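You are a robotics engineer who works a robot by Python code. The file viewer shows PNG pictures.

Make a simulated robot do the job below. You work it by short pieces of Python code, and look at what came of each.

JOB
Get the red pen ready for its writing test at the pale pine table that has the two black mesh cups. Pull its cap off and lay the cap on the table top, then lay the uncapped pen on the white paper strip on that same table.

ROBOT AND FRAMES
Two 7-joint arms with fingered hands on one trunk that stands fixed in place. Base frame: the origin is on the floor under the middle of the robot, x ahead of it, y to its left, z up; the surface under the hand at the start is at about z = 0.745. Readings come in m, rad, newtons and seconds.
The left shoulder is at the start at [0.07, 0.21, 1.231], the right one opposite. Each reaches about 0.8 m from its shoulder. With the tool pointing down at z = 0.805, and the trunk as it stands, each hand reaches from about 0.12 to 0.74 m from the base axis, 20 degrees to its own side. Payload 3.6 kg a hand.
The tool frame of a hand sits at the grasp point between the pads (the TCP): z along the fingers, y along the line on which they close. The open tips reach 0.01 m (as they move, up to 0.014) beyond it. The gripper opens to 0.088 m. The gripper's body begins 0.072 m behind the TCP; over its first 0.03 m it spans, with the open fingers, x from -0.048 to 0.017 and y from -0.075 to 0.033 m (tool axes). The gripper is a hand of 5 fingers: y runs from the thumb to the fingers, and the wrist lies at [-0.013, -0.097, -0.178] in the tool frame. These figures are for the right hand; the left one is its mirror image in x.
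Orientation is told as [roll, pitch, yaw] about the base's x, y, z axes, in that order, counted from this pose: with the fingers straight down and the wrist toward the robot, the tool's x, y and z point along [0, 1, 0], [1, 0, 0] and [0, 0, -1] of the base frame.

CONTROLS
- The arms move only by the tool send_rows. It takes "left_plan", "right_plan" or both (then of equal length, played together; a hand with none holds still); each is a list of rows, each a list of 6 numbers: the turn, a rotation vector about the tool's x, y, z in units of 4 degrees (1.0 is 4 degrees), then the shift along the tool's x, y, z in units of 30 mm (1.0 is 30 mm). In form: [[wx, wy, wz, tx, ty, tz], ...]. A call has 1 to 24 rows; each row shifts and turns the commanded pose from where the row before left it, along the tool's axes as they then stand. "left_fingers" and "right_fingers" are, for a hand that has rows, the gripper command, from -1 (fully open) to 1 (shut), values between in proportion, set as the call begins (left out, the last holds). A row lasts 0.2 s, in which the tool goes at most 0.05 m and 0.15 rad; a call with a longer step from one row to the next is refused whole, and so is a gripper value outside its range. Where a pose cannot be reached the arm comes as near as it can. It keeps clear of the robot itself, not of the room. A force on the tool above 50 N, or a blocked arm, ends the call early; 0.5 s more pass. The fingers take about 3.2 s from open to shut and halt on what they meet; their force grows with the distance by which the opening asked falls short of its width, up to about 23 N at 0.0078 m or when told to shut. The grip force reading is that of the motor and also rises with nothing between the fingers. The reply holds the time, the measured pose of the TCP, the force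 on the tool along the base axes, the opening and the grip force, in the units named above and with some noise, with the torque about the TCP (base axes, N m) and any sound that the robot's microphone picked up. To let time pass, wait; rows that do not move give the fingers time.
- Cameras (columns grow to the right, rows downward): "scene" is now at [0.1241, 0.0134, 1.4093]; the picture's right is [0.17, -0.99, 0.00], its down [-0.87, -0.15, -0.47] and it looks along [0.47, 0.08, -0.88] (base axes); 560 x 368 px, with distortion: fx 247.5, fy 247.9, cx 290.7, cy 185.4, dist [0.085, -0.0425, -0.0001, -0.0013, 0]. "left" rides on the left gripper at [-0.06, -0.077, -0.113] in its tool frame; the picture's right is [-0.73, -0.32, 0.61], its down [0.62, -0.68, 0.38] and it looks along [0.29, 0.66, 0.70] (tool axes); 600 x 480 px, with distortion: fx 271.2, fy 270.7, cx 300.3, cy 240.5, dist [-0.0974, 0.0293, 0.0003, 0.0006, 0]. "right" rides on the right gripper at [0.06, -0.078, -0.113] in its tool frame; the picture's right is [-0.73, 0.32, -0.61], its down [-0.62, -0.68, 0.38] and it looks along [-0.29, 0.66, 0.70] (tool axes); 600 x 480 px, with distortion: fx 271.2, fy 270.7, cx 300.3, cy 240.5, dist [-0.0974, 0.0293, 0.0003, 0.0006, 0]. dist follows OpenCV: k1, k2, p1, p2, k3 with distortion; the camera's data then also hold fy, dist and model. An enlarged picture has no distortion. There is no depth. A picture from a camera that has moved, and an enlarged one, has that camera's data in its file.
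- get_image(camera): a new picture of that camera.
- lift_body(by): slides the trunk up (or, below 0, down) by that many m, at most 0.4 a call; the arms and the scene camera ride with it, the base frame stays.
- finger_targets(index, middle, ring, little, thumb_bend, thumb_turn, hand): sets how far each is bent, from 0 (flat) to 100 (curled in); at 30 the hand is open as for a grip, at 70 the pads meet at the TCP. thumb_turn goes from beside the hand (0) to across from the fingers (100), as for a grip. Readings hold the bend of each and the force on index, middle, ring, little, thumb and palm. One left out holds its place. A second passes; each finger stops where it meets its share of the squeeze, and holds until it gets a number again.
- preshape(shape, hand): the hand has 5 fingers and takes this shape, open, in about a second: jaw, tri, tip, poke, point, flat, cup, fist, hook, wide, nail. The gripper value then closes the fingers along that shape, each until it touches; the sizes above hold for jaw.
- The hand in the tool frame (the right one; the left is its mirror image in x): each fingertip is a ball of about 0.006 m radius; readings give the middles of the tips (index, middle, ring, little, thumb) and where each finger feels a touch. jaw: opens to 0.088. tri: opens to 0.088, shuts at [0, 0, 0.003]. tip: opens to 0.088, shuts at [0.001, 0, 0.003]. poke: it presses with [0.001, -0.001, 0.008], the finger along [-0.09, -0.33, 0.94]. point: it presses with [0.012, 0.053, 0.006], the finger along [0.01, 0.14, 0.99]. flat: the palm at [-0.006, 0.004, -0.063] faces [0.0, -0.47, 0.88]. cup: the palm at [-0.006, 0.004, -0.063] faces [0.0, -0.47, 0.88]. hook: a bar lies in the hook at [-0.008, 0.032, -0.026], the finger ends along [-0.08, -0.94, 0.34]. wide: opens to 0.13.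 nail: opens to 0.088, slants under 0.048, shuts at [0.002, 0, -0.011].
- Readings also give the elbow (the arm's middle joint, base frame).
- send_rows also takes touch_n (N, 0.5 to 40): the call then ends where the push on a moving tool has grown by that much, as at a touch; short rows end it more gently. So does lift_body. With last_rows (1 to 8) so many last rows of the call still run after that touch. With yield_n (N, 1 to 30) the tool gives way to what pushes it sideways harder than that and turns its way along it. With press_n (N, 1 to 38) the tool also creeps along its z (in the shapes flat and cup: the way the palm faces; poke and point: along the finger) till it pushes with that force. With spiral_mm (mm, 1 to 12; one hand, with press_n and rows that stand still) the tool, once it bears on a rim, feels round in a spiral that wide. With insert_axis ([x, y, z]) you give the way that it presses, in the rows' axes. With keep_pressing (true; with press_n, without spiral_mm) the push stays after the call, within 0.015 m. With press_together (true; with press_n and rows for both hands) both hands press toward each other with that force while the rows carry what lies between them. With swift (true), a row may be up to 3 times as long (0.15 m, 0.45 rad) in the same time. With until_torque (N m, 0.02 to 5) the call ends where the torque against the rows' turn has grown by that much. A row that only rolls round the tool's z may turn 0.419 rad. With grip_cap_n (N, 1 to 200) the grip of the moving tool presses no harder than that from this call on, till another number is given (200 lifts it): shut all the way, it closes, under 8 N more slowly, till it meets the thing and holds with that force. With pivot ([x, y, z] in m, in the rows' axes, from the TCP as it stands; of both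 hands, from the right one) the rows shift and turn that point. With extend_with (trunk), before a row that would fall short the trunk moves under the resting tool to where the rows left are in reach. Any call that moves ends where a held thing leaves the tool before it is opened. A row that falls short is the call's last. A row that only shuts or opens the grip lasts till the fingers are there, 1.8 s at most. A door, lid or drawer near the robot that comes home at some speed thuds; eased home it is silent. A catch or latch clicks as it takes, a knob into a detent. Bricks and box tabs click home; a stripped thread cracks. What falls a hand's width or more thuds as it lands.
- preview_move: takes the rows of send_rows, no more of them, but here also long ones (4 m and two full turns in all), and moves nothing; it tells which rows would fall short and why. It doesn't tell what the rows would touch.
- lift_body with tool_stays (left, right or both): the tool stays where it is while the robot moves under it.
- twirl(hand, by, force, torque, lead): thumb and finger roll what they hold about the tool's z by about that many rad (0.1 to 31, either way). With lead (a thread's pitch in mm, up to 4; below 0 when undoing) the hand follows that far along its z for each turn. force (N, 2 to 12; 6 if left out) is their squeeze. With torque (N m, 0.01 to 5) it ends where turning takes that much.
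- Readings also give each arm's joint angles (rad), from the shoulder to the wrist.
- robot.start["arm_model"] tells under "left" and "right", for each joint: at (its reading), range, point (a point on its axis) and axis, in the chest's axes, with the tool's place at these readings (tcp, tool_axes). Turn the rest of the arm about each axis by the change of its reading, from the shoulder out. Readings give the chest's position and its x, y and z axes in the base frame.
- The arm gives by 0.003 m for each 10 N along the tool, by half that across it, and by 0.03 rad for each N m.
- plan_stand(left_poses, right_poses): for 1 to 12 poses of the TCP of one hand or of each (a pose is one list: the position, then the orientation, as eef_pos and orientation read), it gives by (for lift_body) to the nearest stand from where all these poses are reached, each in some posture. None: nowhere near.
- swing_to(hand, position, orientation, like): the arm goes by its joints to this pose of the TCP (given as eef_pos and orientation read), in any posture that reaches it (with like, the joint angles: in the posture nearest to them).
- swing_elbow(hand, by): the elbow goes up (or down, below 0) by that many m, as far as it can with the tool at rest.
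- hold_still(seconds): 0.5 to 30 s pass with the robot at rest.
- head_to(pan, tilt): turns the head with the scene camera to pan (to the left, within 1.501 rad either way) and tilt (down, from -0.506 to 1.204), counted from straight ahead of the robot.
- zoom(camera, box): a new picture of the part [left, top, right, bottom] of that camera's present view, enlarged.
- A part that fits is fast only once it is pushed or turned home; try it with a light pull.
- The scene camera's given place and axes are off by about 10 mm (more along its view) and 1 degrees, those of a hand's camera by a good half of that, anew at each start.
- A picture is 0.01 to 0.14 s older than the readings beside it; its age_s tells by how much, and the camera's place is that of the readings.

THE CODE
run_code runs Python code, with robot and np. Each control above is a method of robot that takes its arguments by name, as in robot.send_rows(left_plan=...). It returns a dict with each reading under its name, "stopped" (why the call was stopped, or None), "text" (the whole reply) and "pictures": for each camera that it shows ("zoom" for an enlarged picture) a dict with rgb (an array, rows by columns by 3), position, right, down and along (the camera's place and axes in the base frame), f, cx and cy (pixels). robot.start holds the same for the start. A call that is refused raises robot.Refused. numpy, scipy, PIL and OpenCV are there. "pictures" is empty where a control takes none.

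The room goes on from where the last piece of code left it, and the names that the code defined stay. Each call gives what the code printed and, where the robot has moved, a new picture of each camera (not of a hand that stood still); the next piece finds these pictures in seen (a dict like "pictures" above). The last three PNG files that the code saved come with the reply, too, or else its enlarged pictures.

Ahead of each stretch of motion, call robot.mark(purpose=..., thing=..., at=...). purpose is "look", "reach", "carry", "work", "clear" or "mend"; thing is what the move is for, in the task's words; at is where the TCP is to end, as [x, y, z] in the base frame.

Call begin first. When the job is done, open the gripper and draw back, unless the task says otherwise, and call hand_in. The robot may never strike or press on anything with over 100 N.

Request:
begin()

```text
The code runs in /workdir/runs/start0.
t: 0.0
left_eef_pos: [0.3821, 0.27, 0.9653]
left_orientation: [-0.003, 0.001, 0.0]
left_force: [-0.2, -0.9, 0.2]
left_ft_torque: [0.01, -0.01, -0.01]
left_grip_width: 0.0877
left_grasp_force: 0.0
left_shape: jaw
left_bend: [30.0, 30.0, 30.0, 30.0, 30.0, 97.0]
left_finger forces: [0.0, 0.0, 0.0, 0.0, 0.0, 0.0]
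left_fingertips: [[-0.0043, 0.0492, 0.0017], [0.0093, 0.0499, 0.0028], [0.023, 0.0498, 0.0003], [0.0358, 0.0476, -0.0159], [0.0004, -0.0502, 0.001]]
left_joint angles: [-0.122, 1.213, -0.138, 2.515, 0.63, -1.314, 0.951]
left_elbow: [0.088, 0.4971, 1.1172]
right_eef_pos: [0.5821, -0.0867, 1.0119]
right_orientation: [-0.001, 0.002, 0.001]
right_force: [0.3, -1.0, 0.9]
right_ft_torque: [0.02, 0.04, 0.02]
right_grip_width: 0.0877
right_grasp_force: 0.1
right_shape: jaw
right_bend: [30.0, 30.0, 30.0, 30.0, 30.0, 97.0]
right_finger forces: [0.1, 0.0, 0.1, 0.0, 0.0, 0.0]
right_fingertips: [[0.0049, 0.0497, 0.0021], [-0.0088, 0.0497, 0.0028], [-0.0228, 0.0508, -0.0001], [-0.036, 0.0475, -0.016], [-0.0005, -0.0505, 0.0013]]
right_joint angles: [1.297, 0.569, -1.34, 1.749, 0.77, -1.414, 1.152]
right_elbow: [0.3345, -0.3521, 1.1629]
trunk travel left (down, up): [-0.766, 0.174]
chest position: [0.0024, -0.0001, 1.2307]
chest axes: [[1.0, -0.0002, -0.0023], [0.0002, 1.0, -0.0007], [0.0023, 0.0007, 1.0]]
head pan, tilt: [0.173, 1.075]
at 0 s; pictures: scene, right, left
```

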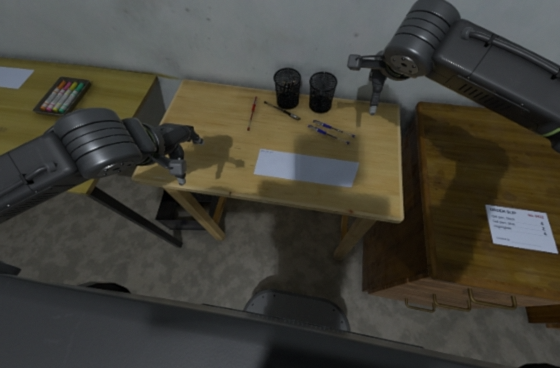

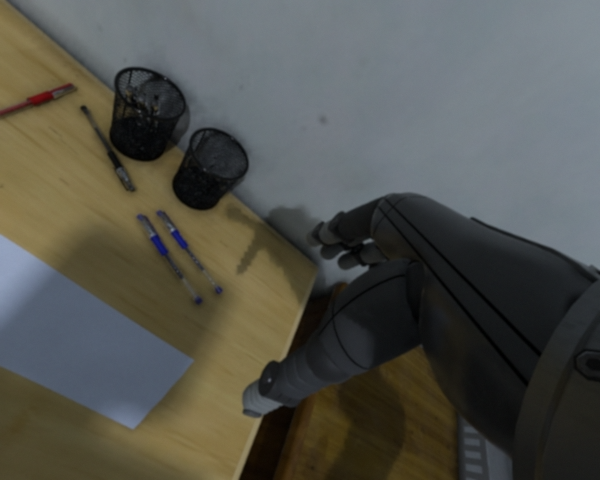

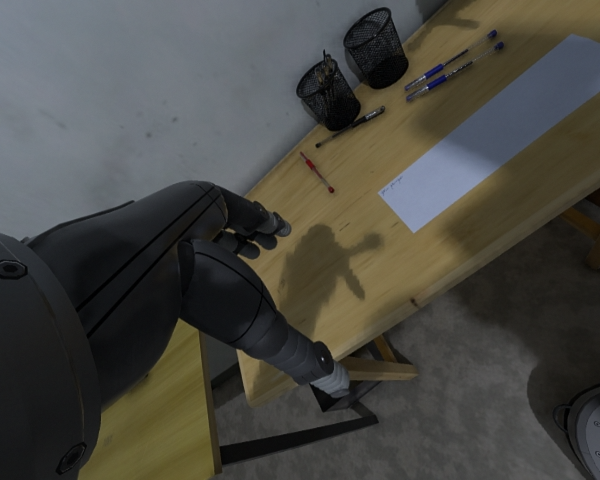

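```python
import numpy as np, cv2, json
from PIL import Image
print(robot.start.keys())
print(robot.start['arm_model'])
for k,p in robot.start['pictures'].items():
    print(k,{a:b for a,b in p.items() if a!='rgb'})
z1=robot.zoom(camera='scene',box=[220,80,290,140])
z2=robot.zoom(camera='left',box=[280,135,360,205])
z3=robot.zoom(camera='right',box=[0,60,100,140])
for i,z in enumerate((z1,z2,z3)):
    p=z['pictures']['zoom']
    print({a:b for a,b in p.items() if a!='rgb'},p['rgb'].shape)
```

```text
dict_keys(['stopped', 'text', 't', 'left_eef_pos', 'left_orientation', 'left_force', 'left_ft_torque', 'left_grip_width', 'left_grasp_force', 'left_shape', 'left_bend', 'left_finger forces', 'left_fingertips', 'left_joint angles', 'left_elbow', 'right_eef_pos', 'right_orientation', 'right_force', 'right_ft_torque', 'right_grip_width', 'right_grasp_force', 'right_shape', 'right_bend', 'right_finger forces', 'right_fingertips', 'right_joint angles', 'right_elbow', 'trunk travel left (down, up)', 'chest position', 'chest axes', 'head pan, tilt', 'pictures', 'arm_model'])
{'left': {'at': [-0.12305, 1.21265, -0.13858, 2.51484, 0.63094, -1.31353, 0.95068], 'range': [[-1.15192, 2.96706], [-0.40143, 2.56563], [-2.56563, 2.56563], [0.03491, 2.51327], [-2.86234, 2.86234], [-1.41372, 1.41372], [-3.00197, 3.00197]], 'point': [[0.0671, 0.1414, 0.0004], [0.0671, 0.2094, 0.0005], [0.0632, 0.2956, -0.0315], [0.0823, 0.4953, -0.1133], [0.1605, 0.4369, -0.1124], [0.2797, 0.281, -0.0855], [0.3129, 0.281, -0.1293]], 'axis': [[0.0, -1.0, -0.0007], [0.9927, 0.0001, -0.1203], [0.0422, -0.9368, 0.3473], [-0.2488, -0.3466, -0.9044], [-0.6017, 0.787, -0.1361], [-0.6486, -0.5809, -0.4918], [-0.6039, -0.0006, 0.7971]], 'slides': [False, False, False, False, False, False, False], 'tcp': [0.377, 0.2685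, -0.263], 'tool_axes': [[-0.0002, 1.0, 0.0006], [1.0, 0.0002, 0.0026], [0.0026, 0.0006, -1.0]]}, 'right': {'at': [1.29643, 0.56985, -1.34059, 1.74899, 0.76882, -1.41319, 1.15227], 'range': [[-1.15192, 2.96706], [-0.40143, 2.56563], [-2.56563, 2.56563], [0.03491, 2.51327], [-2.86234, 2.86234], [-1.41372, 1.41372], [-3.00197, 3.00197]], 'point': [[0.0671, -0.1433, 0.0002], [0.0671, -0.2112, 0.0001], [0.1418, -0.2608, -0.0207], [0.3324, -0.3528, -0.0671], [0.3972, -0.2799, -0.0621], [0.4793, -0.1012, -0.0387], [0.5126, -0.1012, -0.0825]], 'axis': [[0.0, -1.0, -0.0007], [-0.2687, 0.0007, -0.9632], [0.8111, -0.5393, -0.2267], [0.143, -0.1929, 0.9707], [0.4145, 0.9023, 0.1182], [0.7277, -0.4066, 0.5523], [0.6047, 0.0005, -0.7964]], 'slides': [False, False, False, False, False, False, False], 'tcp': [0.5768, -0.0885, -0.2162], 'tool_axes': [[-0.0001, 1.0, 0.0005], [1.0, 0.0001, 0.0036], [0.0036, 0.0005, -1.0]]}}
scene {'position': array([0.1241, 0.0134, 1.4093]), 'right': array([ 1.719e-01, -9.851e-01,  3.000e-04]), 'down': array([-0.8679, -0.1516, -0.473 ]), 'along': array([ 0.466 ,  0.081 , -0.8811]), 'f': 247.5, 'cx': 290.7, 'cy': 185.4, 'fy': 247.9, 'dist': array([ 0.085 , -0.0425, -0.0001, -0.0013,  0.    ]), 'model': 'radial', 'age_s': 0.047}
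right {'position': array([ 0.5041, -0.0284,  1.125 ]), 'right': array([ 0.3242, -0.7248,  0.6079]), 'down': array([-0.6818, -0.6245, -0.381 ]), 'along': array([ 0.6558, -0.291 , -0.6965]), 'f': 271.2, 'cx': 300.3, 'cy': 240.5, 'fy': 270.7, 'dist': array([-0.0974,  0.0293,  0.0003,  0.0006,  0.    ]), 'model': 'radial', 'age_s': 0.032}
left {'position': array([0.3055, 0.2108, 1.0788]), 'right': array([-0.3234, -0.7275, -0.6051]), 'down': array([-0.6817,  0.6226, -0.3843]), 'along': array([ 0.6563,  0.2882, -0.6973]), 'f': 271.2, 'cx': 300.3, 'cy': 240.5, 'fy': 270.7, 'dist': array([-0.0974,  0.0293,  0.0003,  0.0006,  0.    ]), 'model': 'radial', 'age_s': 0.031}
{'position': array([0.1241, 0.0134, 1.4093]), 'right': array([ 1.719e-01, -9.851e-01,  3.000e-04]), 'down': array([-0.8679, -0.1516, -0.473 ]), 'along': array([ 0.466 ,  0.081 , -0.8811]), 'f': 1551.9, 'cx': 501.3, 'cy': 650.6, 'age_s': 0.047} (369, 560, 3)
{'position': array([0.3055, 0.2108, 1.0788]), 'right': array([-0.3234, -0.7275, -0.6051]), 'down': array([-0.6817,  0.6226, -0.3843]), 'along': array([ 0.6563,  0.2882, -0.6973]), 'f': 1800.1, 'cx': 166.6, 'cy': 715.4, 'age_s': 0.031} (479, 600, 3)
{'position': array([ 0.5041, -0.0284,  1.125 ]), 'right': array([ 0.3242, -0.7248,  0.6079]), 'down': array([-0.6818, -0.6245, -0.381 ]), 'along': array([ 0.6558, -0.291 , -0.6965]), 'f': 1418.9, 'cx': 1714.0, 'cy': 1035.1, 'age_s': 0.032} (479, 600, 3)
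at 0 s; pictures: 002_zoom.png, 003_zoom.png, 004_zoom.png
```

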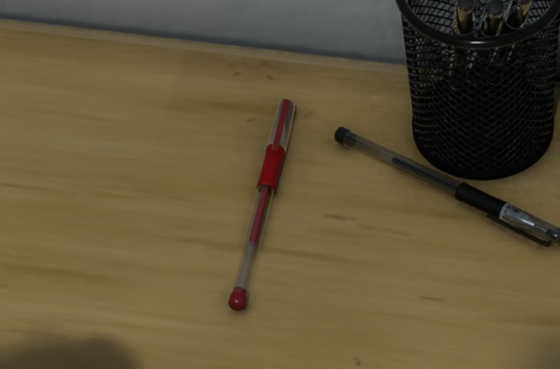

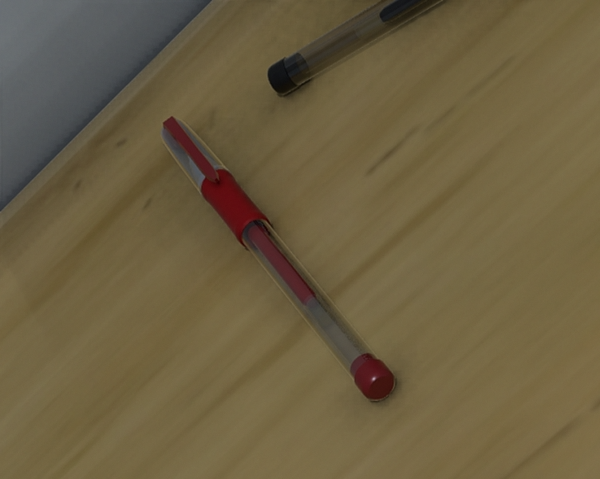

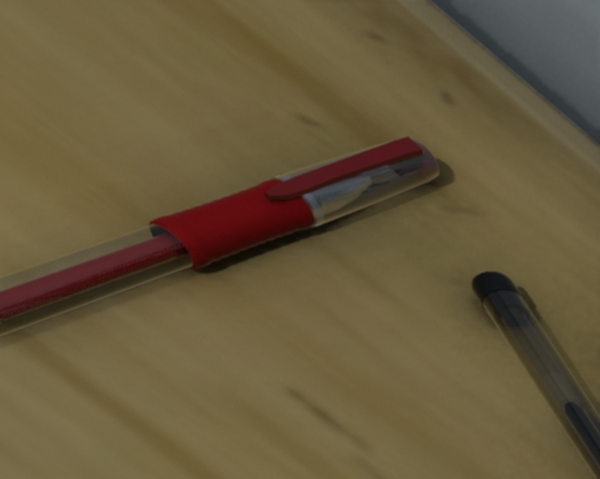

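```python
def ray(p,u,v):
    fy=p.get('fy',p['f'])
    if 'dist' in p and p['dist'] is not None:
        K=np.array([[p['f'],0,p['cx']],[0,fy,p['cy']],[0,0,1]])
        xy=cv2.undistortPoints(np.array([[[u,v]]],dtype=np.float64),K,np.array(p['dist'],dtype=np.float64))[0,0]
    else:
        xy=np.array([(u-p['cx'])/p['f'],(v-p['cy'])/fy])
    d=xy[0]*np.array(p['right'])+xy[1]*np.array(p['down'])+np.array(p['along'])
    return np.array(p['position']),d/np.linalg.norm(d)
def onz(p,u,v,z):
    o,d=ray(p,u,v); return o+d*(z-o[2])/d[2]
def tri(obs):
    A=np.zeros((3,3));b=np.zeros(3)
    rs=[ray(*o) for o in obs]
    for o,d in rs:
        M=np.eye(3)-np.outer(d,d);A+=M;b+=M@o
    x=np.linalg.solve(A,b)
    return x,[np.linalg.norm(np.cross(x-o,d)) for o,d in rs]
def proj(p,X):
    d=np.array(X)-np.array(p['position'])
    c=np.array([d@p['right'],d@p['down'],d@p['along']])
    fy=p.get('fy',p['f'])
    K=np.array([[p['f'],0,p['cx']],[0,fy,p['cy']],[0,0,1]])
    dist=np.array(p['dist'],dtype=float) if 'dist' in p else np.zeros(5)
    return cv2.projectPoints(c.reshape(1,3),np.zeros(3),np.zeros(3),K,dist)[0][0,0]
np.set_printoptions(precision=4,suppress=True)
S=robot.start['pictures']
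Z1,Z2,Z3=[z['pictures']['zoom'] for z in (z1,z2,z3)]
print('cap end',tri([(Z1,287,100),(Z2,169,121),(Z3,425,155)]))
print('grip rear',tri([(Z1,267,189),(Z2,256,232),(Z3,172,243)]))
print('tail',tri([(Z1,238,300),(Z2,374,379)]))
for nm,P,pts in (('scene',Z1,[(287,100),(275,148),(267,189),(238,300)]),('left',Z2,[(169,121),(215,182),(256,232),(374,379)]),('right',Z3,[(432,160),(297,202),(172,243)])):
    print(nm,[onz(P,*q,0.751) for q in pts])
print('paper scene',[onz(S['scene'],*q,0.745) for q in [(259,149),(359,161),(352,187),(254,175)]])
print('paper left',[onz(S['left'],*q,0.745) for q in [(378,192),(572,35),(414,232)]])
print('paper right',[onz(S['right'],*q,0.745) for q in [(194,360),(134,428)]])
print('table scene',[onz(S['scene'],*q,0.745) for q in [(183,81),(400,104),(403,220),(133,178)]])
a=robot.zoom(camera='scene',box=[130,50,410,234])
b=robot.zoom(camera='scene',box=[238,90,268,135])
c=robot.zoom(camera='right',box=[20,70,85,115])
```

```text
cap end (array([0.8001, 0.2558, 0.7565]), [np.float64(0.008016469132369959), np.float64(0.0016562169847406936), np.float64(0.009643666090671937)])
grip rear (array([0.7339, 0.2533, 0.7534]), [np.float64(0.006604854982002416), np.float64(0.0017367105132237272), np.float64(0.007687726824518332)])
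tail (array([0.6643, 0.2539, 0.7464]), [np.float64(0.0015764103729298375), np.float64(0.0015764103729298945)])
scene [array([0.8164, 0.2633, 0.751 ]), array([0.777, 0.261, 0.751]), array([0.7448, 0.2577, 0.751 ]), array([0.6622, 0.2535, 0.751 ])]
left [array([0.8111, 0.2577, 0.751 ]), array([0.7699, 0.2568, 0.751 ]), array([0.7379, 0.2554, 0.751 ]), array([0.6575, 0.2523, 0.751 ])]
right [array([0.794 , 0.2488, 0.751 ]), array([0.7577, 0.2485, 0.751 ]), array([0.7277, 0.2478, 0.751 ])]
paper scene [array([0.5913, 0.2007, 0.745 ]), array([ 0.6   , -0.1254,  0.745 ]), array([ 0.5019, -0.1091,  0.745 ]), array([0.4919, 0.1931, 0.745 ])]
paper left [array([0.5908, 0.1962, 0.745 ]), array([ 0.5844, -0.1159,  0.745 ]), array([0.4968, 0.196 , 0.745 ])]
paper right [array([ 0.5767, -0.1244,  0.745 ]), array([ 0.4864, -0.1048,  0.745 ])]
table scene [array([0.8488, 0.5556, 0.745 ]), array([ 0.8714, -0.2574,  0.745 ]), array([ 0.4215, -0.2537,  0.745 ]), array([0.4187, 0.5459, 0.745 ])]
at 0 s; pictures: 005_zoom.png, 006_zoom.png, 007_zoom.png
```

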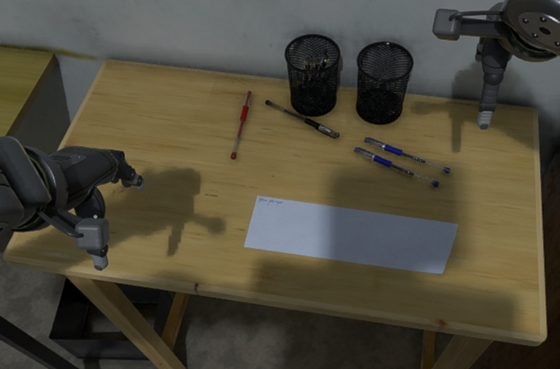

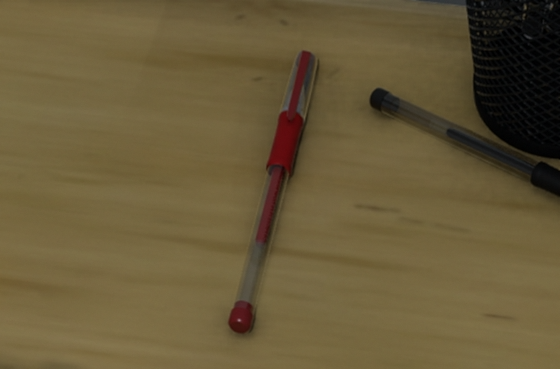

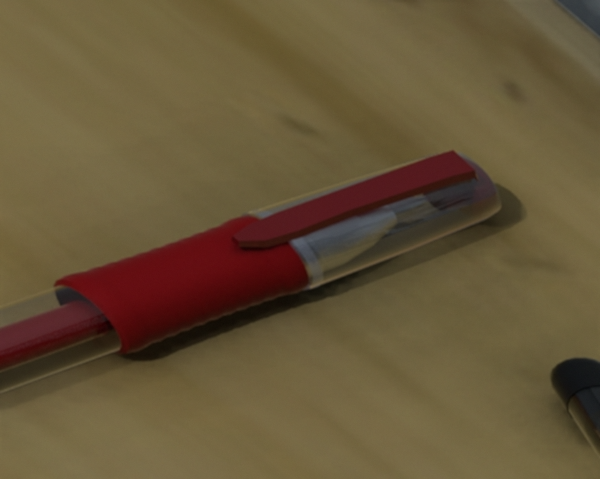

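```python
from scipy.spatial.transform import Rotation as Rot
R0=np.array([[0,1,0],[1,0,0],[0,0,-1.]]).T
def o2R(o): return Rot.from_euler('xyz',o).as_matrix()@R0
def R2o(R): return Rot.from_matrix(R@R0.T).as_euler('xyz')
for x in (0.68,0.69,0.70,0.71,0.72,0.735):
    for pitch in (0,-0.15):
        try:
            r=robot.plan_stand(left_poses=[[x,0.254,0.748,0,pitch,-np.pi/2+0.035],[x,0.254,0.80,0,pitch,-np.pi/2+0.035]])
            print(x,pitch,r['text'])
        except robot.Refused as e: print(x,'ref',e)
for x in (0.68,0.70):
    print(robot.plan_stand(left_poses=[[x,0.254,0.748,0,0,np.pi/2]])['text'])
    print(robot.plan_stand(right_poses=[[x,0.254,0.748,0,0,np.pi/2]])['text'])
```

```text
0.68 0 by: None
0.68 -0.15 by: None
0.69 0 by: None
0.69 -0.15 by: None
0.7 0 by: None
0.7 -0.15 by: None
0.71 0 by: None
0.71 -0.15 by: None
0.72 0 by: None
0.72 -0.15 by: None
0.735 0 by: None
0.735 -0.15 by: None
by: None
by: None
by: None
by: None
at 0 s; pictures: scene
```

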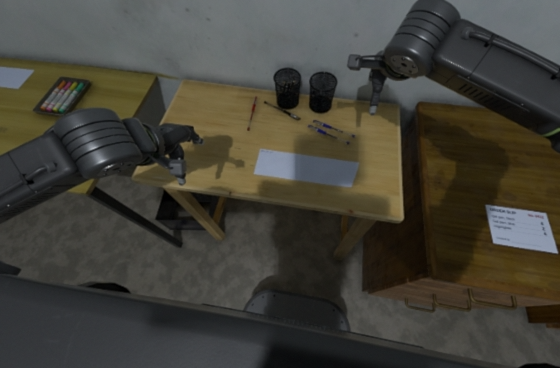

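```python
from scipy.optimize import least_squares
AM=robot.start['arm_model']
CH0=np.array(robot.start['chest position']); CA=np.array(robot.start['chest axes']).T
def fk(h,q,lift=0.0,pts=False):
    m=AM[h]; T=np.eye(4); P=[]
    for i in range(7):
        a=np.array(m['axis'][i]);a=a/np.linalg.norm(a);p=np.array(m['point'][i])
        P.append(T[:3,:3]@p+T[:3,3])
        R=Rot.from_rotvec(a*(q[i]-m['at'][i])).as_matrix()
        Ti=np.eye(4);Ti[:3,:3]=R;Ti[:3,3]=p-R@p
        T=T@Ti
    c=CH0+np.array([0,0,lift])
    pos=c+CA@(T[:3,:3]@np.array(m['tcp'])+T[:3,3]); R=CA@T[:3,:3]@np.array(m['tool_axes']).T
    if pts: return pos,R,[c+CA@p for p in P]
    return pos,R
def ik(h,pos,R,lift=0.0,q0=None,n=1,margin=0.0,w=0.001):
    m=AM[h]; lo,hi=np.array(m['range']).T; lo=lo+margin;hi=hi-margin
    best=None; rng=np.random.default_rng(0)
    qref=np.clip(np.array(m['at'] if q0 is None else q0),lo+1e-4,hi-1e-4)
    for k in range(n):
        s=qref if k==0 else rng.uniform(lo,hi)
        def f(q):
            p,Q=fk(h,q,lift)
            return np.r_[p-pos,0.2*Rot.from_matrix(Q@R.T).as_rotvec(),w*(q-qref)*0.1]
        r=least_squares(f,s,bounds=(lo,hi),max_nfev=80)
        e=np.linalg.norm(r.fun[:6])
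        if best is None or e<best[0]-1e-4: best=(e,r.x)
        if e<3e-4: break
    return best
print(fk('left',AM['left']['at'],pts=True))
for x in (0.68,0.70,0.72):
  for pitch in (0,-0.2,-0.35,-0.5,-0.65):
    out=[]
    for lift in (-0.1,-0.2,-0.3):
        e,q=ik('left',np.array([x,0.254,0.748]),o2R([0,0,0]) if False else Rot.from_rotvec([0,pitch,0]).as_matrix()@o2R([0,0,-np.pi/2]),lift,q0=[1.2,0.3,-1.0,0.6,0,-1.0,0],n=2)
        out.append((round(e,4)))
    print(x,pitch,out,q)
```

```text
(array([0.3788, 0.2681, 0.9666]), array([[ 0.    ,  1.    ,  0.0003],
       [ 1.    ,  0.    , -0.0001],
       [-0.0001,  0.0003, -1.    ]]), [array([0.0695, 0.1413, 1.2308]), array([0.0695, 0.2093, 1.2309]), array([0.0656, 0.2955, 1.1988]), array([0.0845, 0.4951, 1.1169]), array([0.1627, 0.4367, 1.1176]), array([0.282 , 0.2808, 1.1444]), array([0.3151, 0.2807, 1.1005])])
0.68 0 [np.float64(0.0499), np.float64(0.0328), np.float64(0.0283)] [ 1.7069  0.3209 -2.546   0.3454 -0.0015  1.4137  1.3733]
0.68 -0.2 [np.float64(0.0273), np.float64(0.009), np.float64(0.0027)] [ 1.6366  0.3368 -2.213   0.255   2.8623 -1.4137 -1.8509]
0.68 -0.35 [np.float64(0.0115), np.float64(0.0), np.float64(0.0)] [ 1.3123  0.5298 -0.8591  0.7342  1.6151 -1.4095 -1.6136]
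0.68 -0.5 [np.float64(0.0), np.float64(0.0), np.float64(0.0)] [ 1.2101  0.639  -0.8412  0.9799  1.625  -1.2604 -1.5957]
0.68 -0.65 [np.float64(0.0), np.float64(0.0), np.float64(0.0)] [ 1.0316  0.6397 -0.5972  1.1527  1.4599 -1.2171 -1.622 ]
0.7 0 [np.float64(0.0633), np.float64(0.0464), np.float64(0.041)] [ 1.6491  0.3192 -2.2547  0.2667  2.8623 -1.4137 -1.7328]
0.7 -0.2 [np.float64(0.0407), np.float64(0.0227), np.float64(0.0162)] [ 1.577   0.322  -1.7466  0.1944  2.4087 -1.4132 -1.8216]
0.7 -0.35 [np.float64(0.025), np.float64(0.0056), np.float64(0.0)] [ 1.4399  0.3855 -0.928   0.3706  1.654  -1.4137 -1.7956]
0.7 -0.5 [np.float64(0.0108), np.float64(0.0), np.float64(0.0)] [ 1.2619  0.5419 -0.8049  0.7893  1.5841 -1.2921 -1.6887]
0.7 -0.65 [np.float64(0.0), np.float64(0.0), np.float64(0.0)] [ 1.0917  0.5677 -0.5858  1.0025  1.4357 -1.2333 -1.698 ]
0.72 0 [np.float64(0.0768), np.float64(0.0601), np.float64(0.0543)] [ 1.612   0.2959 -2.0627  0.1944  2.6811 -1.4137 -1.7295]
0.72 -0.2 [np.float64(0.0544), np.float64(0.0364), np.float64(0.0299)] [ 1.5455  0.3147 -1.4317  0.1944  2.097  -1.3833 -1.8038]
0.72 -0.35 [np.float64(0.0388), np.float64(0.0194), np.float64(0.0121)] [ 1.5297  0.3229 -1.3648  0.1945  2.0721 -1.3344 -1.899 ]
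0.72 -0.5 [np.float64(0.0247), np.float64(0.0035), np.float64(0.0)] [ 1.3461  0.4064 -0.7141  0.4996  1.4909 -1.3275 -1.8364]
0.72 -0.65 [np.float64(0.0125), np.float64(0.0), np.float64(0.0)] [ 1.2091  0.5379 -0.7383  0.8188  1.553  -1.1784 -1.7863]
at 0 s; pictures: none, as the robot has not moved
```

```python
def RL(psi,lean,roll=0.0,elev=0.0):
    # left tool for a pen heading psi (tail->cap), lean about the pinch axis, roll about the pen axis
    return Rot.from_euler('xyz',[roll,-elev,psi]).as_matrix()@Rot.from_rotvec([0,-lean,0]).as_matrix()@o2R([0,0,-np.pi/2])
def RR(psi,lean,roll=0.0,elev=0.0):
    return Rot.from_euler('xyz',[roll,-elev,psi]).as_matrix()@Rot.from_rotvec([0,-lean,0]).as_matrix()@o2R([0,0,np.pi/2])
for x in (0.69,0.70,0.71):
    for lean in (0.3,0.35,0.4,0.45,0.5):
        o=list(R2o(RL(0.035,lean)))
        r=robot.plan_stand(left_poses=[[x,0.254,0.742]+o,[x,0.254,0.79]+o])
        print(x,lean,r['text'])
def marg(h,q):
    lo,hi=np.array(AM[h]['range']).T
    return np.min(np.minimum(q-lo,hi-q))
for lift in (-0.22,-0.1,0):
  for psi in (0,-0.4,-0.8):
    d=np.array([np.cos(psi),np.sin(psi),0])
    PL=np.array([0.47,0.06,0.83]); PR=PL+0.095*d
    el,ql=ik('left',PL,RL(psi,0.42),lift,q0=[1.2,0.6,-0.9,1.2,1.5,-1.2,-1.3],n=2,margin=0.05)
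    er,qr=ik('right',PR,RR(psi,0),lift,n=2,margin=0.05)
    er2,qr2=ik('right',PR,RR(psi,0.3),lift,n=2,margin=0.05)
    print(lift,psi,round(el,4),ql.round(2),round(er,4),qr.round(2),round(er2,4))
```

```text
0.69 0.3 by: None
0.69 0.35 by: None
0.69 0.4 by: None
0.69 0.45 by: -0.3
0.69 0.5 by: -0.3
0.7 0.3 by: None
0.7 0.35 by: None
0.7 0.4 by: None
0.7 0.45 by: None
0.7 0.5 by: -0.3
0.71 0.3 by: None
0.71 0.35 by: None
0.71 0.4 by: None
0.71 0.45 by: None
0.71 0.5 by: None
-0.22 0 0.0 [ 1.09  0.79 -1.05  2.12  1.26 -1.13 -0.49] 0.0 [ 1.48  0.21 -1.42  1.12  1.85 -1.15 -0.74] 0.0
-0.22 -0.4 0.0 [ 1.05  0.74 -0.96  1.95  1.6  -1.23 -1.07] 0.0 [ 1.32  0.38 -1.21  1.47  1.4  -1.17 -0.16] 0.0
-0.22 -0.8 0.0 [ 1.19  0.69 -1.09  1.74  1.9  -1.36 -1.55] 0.0 [ 1.34  0.52 -1.28  1.76  1.13 -1.19  0.45] 0.0
-0.1 0 0.0 [ 0.71  0.72 -0.97  2.02  1.02 -1.02 -0.68] 0.0 [ 1.23  0.16 -1.36  1.01  1.69 -1.07 -0.88] 0.0
-0.1 -0.4 0.0 [ 0.83  0.73 -1.04  1.85  1.46 -1.05 -1.25] 0.0 [ 1.13  0.36 -1.29  1.38  1.3  -0.97 -0.26] 0.0
-0.1 -0.8 0.0 [ 0.88  0.63 -1.02  1.65  1.69 -1.32 -1.73] 0.0 [ 1.19  0.52 -1.46  1.68  0.96 -0.93  0.48] 0.0
0 0 0.0 [ 0.57  0.67 -1.05  1.81  0.94 -0.8  -0.82] 0.0 [ 1.09  0.03 -1.37  0.7   1.72 -0.97 -1.15] 0.0
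0 -0.4 0.0 [ 0.69  0.66 -1.1   1.65  1.43 -0.91 -1.46] 0.0 [ 1.01  0.29 -1.37  1.16  1.32 -0.78 -0.43] 0.0
0 -0.8 0.0 [ 0.76  0.55 -1.07  1.44  1.63 -1.21 -1.94] 0.0 [ 1.08  0.45 -1.59  1.48  0.85 -0.71  0.49] 0.0
at 0 s; pictures: scene
```

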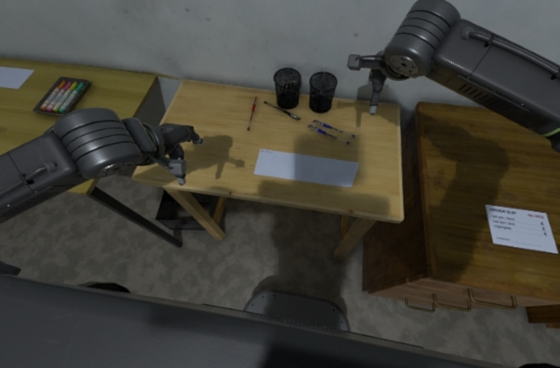

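```python
from scipy.spatial.transform import Slerp
U=np.deg2rad(4)
def rows_from(poses):
    out=[]
    for (p0,Ra),(p1,Rb) in zip(poses[:-1],poses[1:]):
        out.append([float(v) for v in np.r_[Rot.from_matrix(Ra.T@Rb).as_rotvec()/U,Ra.T@(p1-p0)/0.03]])
    return out
def line(A,B,n=None,ds=0.04,da=0.12,via=None,ease=False):
    (p0,Ra),(p1,Rb)=A,B
    rv=Rot.from_matrix(Ra.T@Rb).as_rotvec()
    if n is None: n=max(1,int(np.ceil(max(np.linalg.norm(p1-p0)/ds,np.linalg.norm(rv)/da))))
    out=[]
    for k in range(n+1):
        s=k/n
        if ease: s=0.5*s+0.5*(3*s*s-2*s**3)
        p=p0+(p1-p0)*s if via is None else (1-s)**2*p0+2*s*(1-s)*np.array(via)+s*s*p1
        out.append((p,Ra@Rot.from_rotvec(rv*s).as_matrix()))
    return out
def pose(r,h): return (np.array(r[h+'_eef_pos']),o2R(r[h+'_orientation']))
cur=robot.start
for x,lean,z in ((0.69,0.4,0.97),(0.69,0.4,1.02),(0.69,0.45,0.97),(0.69,0.45,1.02),(0.70,0.45,1.0),(0.70,0.5,0.97),(0.70,0.5,1.02)):
    rows=rows_from(line(pose(cur,'left'),(np.array([x,0.254,z]),RL(0.035,lean))))
    r=robot.preview_move(left_plan=rows)
    print(x,lean,z,len(rows),r['text'])
print('right cab corner',tri([(S['scene'],417,103),(S['right'],338,285)]))
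print('left table corner',tri([(S['scene'],90,188),(S['left'],214,476)]))
print('cup1 top',tri([(S['scene'],287,77),(S['left'],317,80),(S['right'],150,93)]))
print('cup2 top',tri([(S['scene'],323,81),(S['left'],367,28),(S['right'],219,154)]))
print('black pen tail',onz(Z1,341,135,.75),onz(Z2,280,77,.75),onz(Z3,492,285,.75))
```

```text
0.69 0.4 0.97 14 every row is in reach
left fingertips at the last pose, as now bent (base frame): [[0.686, 0.204, 0.967], [0.7, 0.204, 0.971], [0.711, 0.204, 0.979], [0.717, 0.206, 0.999], [0.687, 0.303, 0.97]]
0.69 0.4 1.02 14 every row is in reach
left fingertips at the last pose, as now bent (base frame): [[0.686, 0.204, 1.016], [0.7, 0.204, 1.021], [0.711, 0.204, 1.029], [0.717, 0.206, 1.049], [0.687, 0.303, 1.019]]
0.69 0.45 0.97 14 every row is in reach
left fingertips at the last pose, as now bent (base frame): [[0.686, 0.205, 0.967], [0.699, 0.204, 0.972], [0.711, 0.204, 0.981], [0.715, 0.206, 1.001], [0.687, 0.304, 0.97]]
0.69 0.45 1.02 14 every row is in reach
left fingertips at the last pose, as now bent (base frame): [[0.687, 0.204, 1.017], [0.7, 0.204, 1.022], [0.711, 0.204, 1.031], [0.716, 0.206, 1.051], [0.687, 0.303, 1.02]]
0.7 0.45 1.0 14 every row is in reach
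left fingertips at the last pose, as now bent (base frame): [[0.696, 0.204, 0.997], [0.709, 0.204, 1.002], [0.721, 0.204, 1.011], [0.725, 0.206, 1.031], [0.697, 0.303, 1.0]]
0.7 0.5 0.97 14 every row is in reach
left fingertips at the last pose, as now bent (base frame): [[0.696, 0.204, 0.966], [0.709, 0.204, 0.972], [0.72, 0.204, 0.981], [0.724, 0.206, 1.002], [0.697, 0.303, 0.97]]
0.7 0.5 1.02 14 every row is in reach
left fingertips at the last pose, as now bent (base frame): [[0.696, 0.204, 1.016], [0.709, 0.203, 1.022], [0.72, 0.204, 1.031], [0.724, 0.206, 1.051], [0.697, 0.303, 1.02]]
right cab corner (array([ 0.7909, -0.2715,  0.8127]), [np.float64(0.01314529922955458), np.float64(0.013145299229554675)])
left table corner (array([0.3561, 0.6268, 0.7655]), [np.float64(0.0029109374600153975), np.float64(0.0029109374600154625)])
cup1 top (array([0.8079, 0.1443, 0.8425]), [np.float64(0.010889288025651384), np.float64(0.0018921221537300515), np.float64(0.009061882373128683)])
cup2 top (array([0.806 , 0.0253, 0.8451]), [np.float64(0.011024898337190139), np.float64(0.0015365818688587466), np.float64(0.010465968682658587)])
black pen tail [0.7949 0.2257 0.75  ] [0.7872 0.2226 0.75  ] [0.7754 0.2158 0.75  ]
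at 0 s; pictures: scene
```

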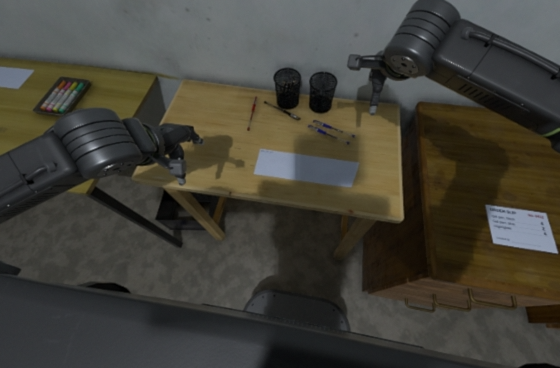

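```python
for x,lean,z in ((0.69,0.3,0.98),(0.69,0.35,0.98),(0.70,0.35,0.98),(0.70,0.4,0.98),(0.71,0.4,0.98),(0.71,0.45,0.98),(0.72,0.45,0.98),(0.72,0.5,0.98),(0.69,0.4,0.94),(0.69,0.4,0.91),(0.69,0.4,1.08)):
    rows=rows_from(line(pose(cur,'left'),(np.array([x,0.254,z]),RL(0.035,lean))))
    r=robot.preview_move(left_plan=rows)
    print(x,lean,z,len(rows),r['text'].split('left fingertips')[0])
```

```text
0.69 0.3 0.98 13 every row is in reach

0.69 0.35 0.98 14 every row is in reach

0.7 0.35 0.98 14 every row is in reach

0.7 0.4 0.98 14 every row is in reach

0.71 0.4 0.98 14 every row is in reach

0.71 0.45 0.98 14 every row is in reach

0.72 0.45 0.98 14 every row is in reach

0.72 0.5 0.98 14 every row is in reach

0.69 0.4 0.94 14 every row is in reach

0.69 0.4 0.91 14 every row is in reach

0.69 0.4 1.08 14 every row is in reach
at 0 s; pictures: scene
```

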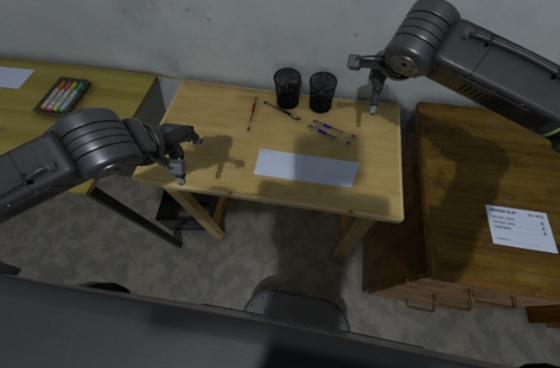

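```python
for x,lean,z in ((0.69,0.0,0.98),(0.69,0.1,0.98),(0.69,0.2,0.98),(0.71,0.2,0.98),(0.71,0.3,0.98),(0.73,0.3,0.98),(0.73,0.4,0.98),(0.75,0.4,0.98),(0.69,0.4,0.85),(0.69,0.4,0.80),(0.69,0.4,0.75)):
    rows=rows_from(line(pose(cur,'left'),(np.array([x,0.254,z]),RL(0.035,lean))))
    r=robot.preview_move(left_plan=rows)
    e,q=ik('left',np.array([x,0.254,z])-np.array([0.003,0.002,-0.001]),RL(0.035,lean),0,q0=[1.3,0.5,-0.86,0.7,1.6,-1.3,-1.6])
    print(x,lean,z,len(rows),r['text'].split('left fingertips')[0],round(e,4),q.round(2))
```

```text
0.69 0.0 0.98 13 left hand would fall short: row 12, 13 (row 12: joint 6 at its end (1 is at the shoulder); short by 0.01 m and 0.052 rad; no clear posture reaches the last pose from here; with extend_with the robot looks for a place from which the rows are in reach)
 0.0319 [ 1.46  0.31 -1.65  0.19  2.29 -1.41 -1.73]
0.69 0.1 0.98 13 left hand would fall short: row 13 (row 13: joint 6 at its end (1 is at the shoulder); short by 0.021 m and 0.105 rad; no clear posture reaches the last pose from here; it does with the tool turned by [0.384, -0.349, 0.035] rad about the base axes; with extend_with the robot looks for a place from which the rows are in reach)
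 0.0196 [ 1.43  0.32 -1.38  0.19  2.05 -1.4  -1.77]
0.69 0.2 0.98 13 left hand would fall short: row 13 (row 13: joint 6 at its end (1 is at the shoulder); short by 0.009 m and 0.052 rad; no clear posture reaches the last pose from here; it does with the tool turned by [0.384, -0.367, 0.07] rad about the base axes; with extend_with the robot looks for a place from which the rows are in reach)
 0.0076 [ 1.41  0.32 -1.2   0.19  1.9  -1.38 -1.83]
0.71 0.2 0.98 13 left hand would fall short: row 13 (row 13: joint 6 at its end (1 is at the shoulder); short by 0.023 m and 0.105 rad; no clear posture reaches the last pose from here; it does with the tool turned by [0.384, -0.367, 0.07] rad about the base axes; with extend_with the robot looks for a place from which the rows are in reach)
 0.0213 [ 1.39  0.3  -0.93  0.19  1.63 -1.35 -1.83]
0.71 0.3 0.98 13 left hand would fall short: row 13 (row 13: the arm is stretched; short by 0.011 m and 0.052 rad; no clear posture reaches the last pose from here; it does with the tool turned by [0.367, -0.367, 0.105] rad about the base axes; with extend_with the robot looks for a place from which the rows are in reach)
 0.0096 [ 1.38  0.3  -0.85  0.19  1.58 -1.32 -1.89]
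0.73 0.3 0.98 13 left hand would fall short: row 13 (row 13: the arm is stretched; short by 0.027 m and 0.122 rad; no clear posture reaches the last pose from here; it does with the tool turned by [0.367, -0.367, 0.105] rad about the base axes; with extend_with the robot looks for a place from which the rows are in reach)
 0.0234 [ 1.37  0.28 -0.78  0.19  1.51 -1.28 -1.89]
0.73 0.4 0.98 14 left hand would fall short: row 14 (row 14: the arm is stretched; short by 0.013 m and 0.052 rad; no clear posture reaches the last pose from here; it does with the tool turned by [0.349, -0.367, 0.14] rad about the base axes; with extend_with the robot looks for a place from which the rows are in reach)
 0.0121 [ 1.37  0.3  -0.88  0.19  1.64 -1.23 -1.96]
0.75 0.4 0.98 14 left hand would fall short: row 13, 14 (row 13: the arm is stretched; short by 0.005 m and 0.017 rad; no clear posture reaches the last pose from here; with extend_with the robot looks for a place from which the rows are in reach)
 0.0261 [ 1.37  0.28 -0.83  0.19  1.58 -1.18 -1.96]
0.69 0.4 0.85 14 left hand would fall short: row 14 (row 14: the arm is stretched; short by 0.008 m and 0.035 rad; the last pose is in reach with the trunk moved by -0.05 m; with extend_with the robot looks for a place from which the rows are in reach)
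 0.0075 [ 1.13  0.29 -0.69  0.19  1.56 -1.1  -2.13]
0.69 0.4 0.8 14 left hand would fall short: row 14 (row 14: the arm is stretched; short by 0.024 m and 0.105 rad; the last pose is in reach with the trunk moved by -0.1 m; with extend_with the robot looks for a place from which the rows are in reach)
 0.0222 [ 1.05  0.27 -0.66  0.19  1.56 -1.   -2.2 ]
0.69 0.4 0.75 14 left hand would fall short: row 13, 14 (row 13: the arm is stretched; short by 0.017 m and 0.07 rad; the last pose is in reach with the trunk moved by -0.15 m; with extend_with the robot looks for a place from which the rows are in reach)
 0.0402 [ 0.96  0.25 -0.61  0.19  1.55 -0.89 -2.26]
at 0 s; pictures: scene
```

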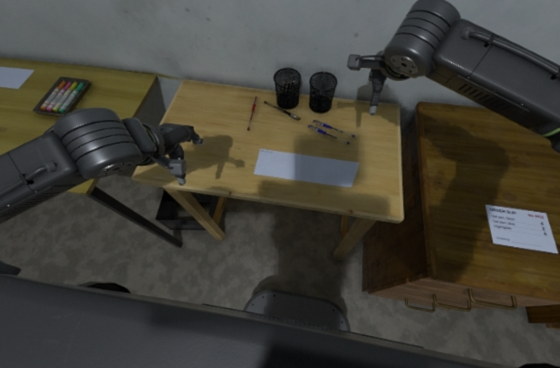

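```python
for x,lean in ((0.695,0.4),(0.695,0.42),(0.695,0.45),(0.70,0.45),(0.69,0.38)):
    e,q=ik('left',np.array([x,0.254,0.745])-np.array([0.003,0.002,-0.001]),RL(0.035,lean),-0.22,q0=[1.3,0.5,-0.86,0.7,1.6,-1.3,-1.6]);print(x,lean,round(e,4),q.round(2))
for z in (0.7,0.75,0.8,0.85):
    print(z,[onz(S['scene'],*q,z) for q in [(417,103),(430,277),(486,206),(493,243)]])
print('floor',onz(S['scene'],363,290,0.0))
a=robot.zoom(camera='scene',box=[340,90,560,330])
b=robot.zoom(camera='right',box=[230,260,530,480])
```

```text
0.695 0.4 0.0 [ 1.19  0.48 -0.86  0.64  1.61 -1.23 -1.75]
0.695 0.42 0.0 [ 1.18  0.5  -0.85  0.68  1.61 -1.21 -1.74]
0.695 0.45 0.0 [ 1.15  0.52 -0.85  0.74  1.61 -1.18 -1.74]
0.7 0.45 0.0 [ 1.17  0.49 -0.85  0.68  1.61 -1.19 -1.77]
0.69 0.38 0.0 [ 1.19  0.49 -0.86  0.66  1.61 -1.25 -1.73]
0.7 [array([ 0.937, -0.339,  0.7  ]), array([ 0.2915, -0.3333,  0.7   ]), array([ 0.5313, -0.5147,  0.7   ]), array([ 0.4166, -0.512 ,  0.7   ])]
0.75 [array([ 0.8797, -0.3141,  0.75  ]), array([ 0.2797, -0.3089,  0.75  ]), array([ 0.5026, -0.4775,  0.75  ]), array([ 0.396, -0.475,  0.75 ])]
0.8 [array([ 0.8224, -0.2893,  0.8   ]), array([ 0.2679, -0.2845,  0.8   ]), array([ 0.4739, -0.4402,  0.8   ]), array([ 0.3754, -0.438 ,  0.8   ])]
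0.85 [array([ 0.7651, -0.2645,  0.85  ]), array([ 0.2561, -0.26  ,  0.85  ]), array([ 0.4452, -0.403 ,  0.85  ]), array([ 0.3548, -0.4009,  0.85  ])]
floor [ 0.3278 -0.3331  0.    ]
at 0 s; pictures: 073_zoom.png, 074_zoom.png
```

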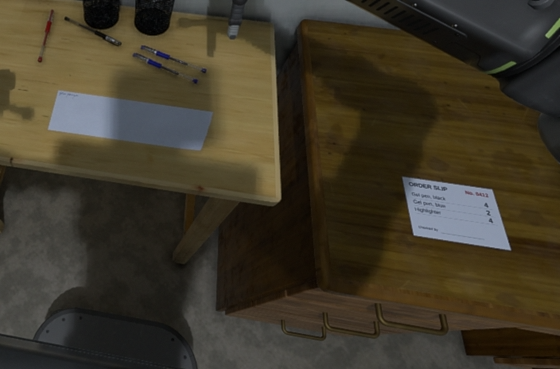

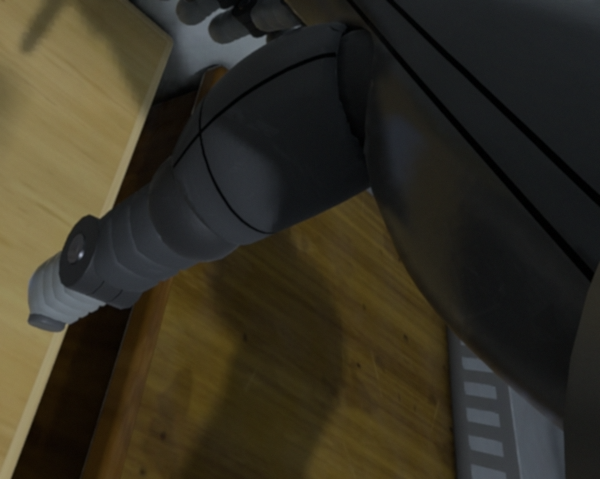

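```python
def show(r,hs=('left','right')):
    print('t',r['t'],'stopped',r['stopped'],'chest',r['chest position'])
    for h in hs:
        print(h,{k[len(h)+1:]:(np.array(v).round(4).tolist() if not isinstance(v,(str,dict)) else v) for k,v in r.items() if k.startswith(h+'_') and 'touch' not in k},[ (k,v) for k,v in r.items() if k.startswith(h) and 'touch' in k])
robot.mark(purpose='reach',thing='red pen',at=[0.695,0.254,0.748])
r=robot.preshape(shape='nail',hand='left')
tgt=(np.array([0.69,0.254,1.02]),RL(0.035,0.42))
rows=rows_from(line(pose(r,'left'),tgt,n=16,ease=True))
r=robot.send_rows(left_plan=rows,left_fingers=0.5)
show(r,['left'])
if r['stopped'] is None and r['left_eef_pos'][2]>1.005 and r['right_eef_pos'][2]>1.005:
    r=robot.lift_body(by=-0.22)
print(r['text'])
cur=r
```

```text
t 5.4 stopped None chest [0.0057, 0.001, 1.2315]
left {'eef_pos': [0.6884, 0.2531, 1.0194], 'orientation': [0.422, 0.001, -1.537], 'force': [-0.9, -0.3, 1.4], 'ft_torque': [0.02, -0.01, -0.01], 'grip_width': 0.0218, 'grasp_force': 0.0, 'shape': 'nail', 'bend': [71.0, 93.0, 95.0, 96.0, 50.0, 100.0], 'finger forces': [0.0, 0.0, 0.0, 0.1, 0.1, 0.0], 'fingertips': [[-0.0021, 0.0168, -0.0109], [0.0072, -0.0034, -0.0406], [0.0207, -0.0057, -0.0451], [0.0314, -0.0057, -0.0528], [-0.0004, -0.0169, -0.0113]], 'joint angles': [1.199, 0.562, -0.798, 0.862, 1.555, -1.297, -1.592], 'elbow': [0.3314, 0.3573, 1.1514]} []
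t: 8.6
left_eef_pos: [0.6881, 0.2528, 0.8007]
left_orientation: [0.422, 0.001, -1.537]
left_force: [0.0, -0.5, 0.0]
left_ft_torque: [-0.02, 0.02, 0.03]
left_grip_width: 0.0218
left_grasp_force: 0.0
left_shape: nail
left_bend: [71.0, 93.0, 95.0, 96.0, 50.0, 100.0]
left_finger forces: [0.1, 0.0, 0.1, 0.1, 0.0, 0.0]
left_fingertips: [[-0.0021, 0.0168, -0.0109], [0.0072, -0.0034, -0.0406], [0.0207, -0.0057, -0.0451], [0.0314, -0.0057, -0.0528], [-0.0004, -0.0169, -0.0113]]
left_joint angles: [1.201, 0.562, -0.799, 0.866, 1.557, -1.297, -1.588]
left_elbow: [0.3307, 0.3556, 0.9354]
right_eef_pos: [0.5818, -0.0878, 0.7917]
right_orientation: [-0.001, 0.002, 0.001]
right_force: [0.0, 0.7, -0.6]
right_ft_torque: [-0.02, 0.01, -0.02]
right_grip_width: 0.0877
right_grasp_force: 0.0
right_shape: jaw
right_bend: [30.0, 30.0, 30.0, 30.0, 30.0, 97.0]
right_finger forces: [0.0, 0.0, 0.0, 0.1, 0.0, 0.0]
right_fingertips: [[0.0049, 0.0497, 0.0021], [-0.0088, 0.0497, 0.0028], [-0.0228, 0.0508, -0.0001], [-0.036, 0.0475, -0.016], [-0.0005, -0.0505, 0.0013]]
right_joint angles: [1.297, 0.569, -1.34, 1.752, 0.77, -1.417, 1.154]
right_elbow: [0.3338, -0.3538, 0.9427]
trunk travel left (down, up): [-0.546, 0.394]
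chest position: [0.0035, 0.0001, 1.0109]
chest axes: [[1.0, 0.0, -0.0037], [0.0, 1.0, -0.0004], [0.0037, 0.0004, 1.0]]
head pan, tilt: [0.173, 1.075]
at 9 s; pictures: scene, right, left
```

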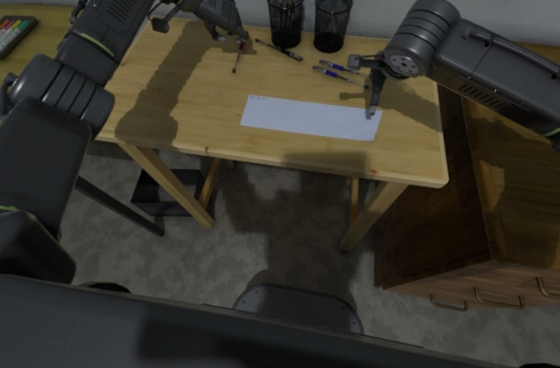

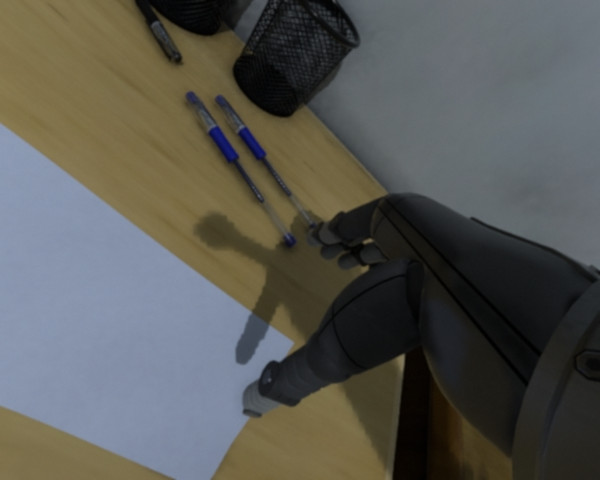

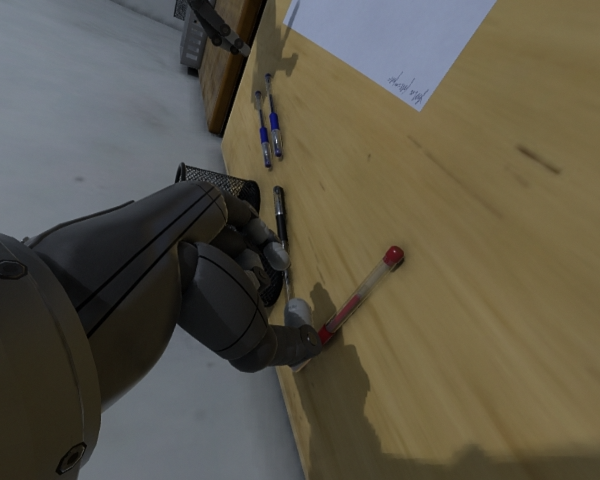

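```python
S2=dict(seen)
def Z(cam,box): return robot.zoom(camera=cam,box=box)['pictures']['zoom']
ZA=Z('left',[240,220,440,380])
ZB=Z('scene',[195,20,285,80])
ZC=Z('left',[240,230,350,340])
pL,RLc=pose(cur,'left')
for P in (ZA,ZB,ZC):
    print({a:b for a,b in P.items() if a!='rgb'})
    print([proj(P,pL+RLc@np.array(cur['left_fingertips'][i])) for i in (0,4)])
```

```text
{'position': array([0.5853, 0.3251, 0.8812]), 'right': array([-0.4266,  0.3092, -0.8499]), 'down': array([ 0.6992,  0.7088, -0.0931]), 'along': array([ 0.5737, -0.634 , -0.5186]), 'f': 774.8, 'cx': 179.7, 'cy': 60.2, 'age_s': 0.014}
[array([136.7261, 118.111 ]), array([186.4474, 273.7106])]
{'position': array([0.1252, 0.0129, 1.1896]), 'right': array([ 0.1721, -0.9851, -0.0002]), 'down': array([-0.8686, -0.1517, -0.4718]), 'along': array([ 0.4647,  0.0814, -0.8817]), 'f': 1574.8, 'cx': 594.3, 'cy': 1022.4, 'age_s': 0.03}
[array([276.1793, 151.2706]), array([192.0312, 138.9566])]
{'position': array([0.5853, 0.3251, 0.8812]), 'right': array([-0.4266,  0.3092, -0.8499]), 'down': array([ 0.6992,  0.7088, -0.0931]), 'along': array([ 0.5737, -0.634 , -0.5186]), 'f': 1158.9, 'cx': 323.3, 'cy': 45.1, 'age_s': 0.014}
[array([259.0222, 131.7199]), array([333.3924, 364.4565])]
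at 9 s; pictures: 079_zoom.png, 080_zoom.png, 081_zoom.png
```

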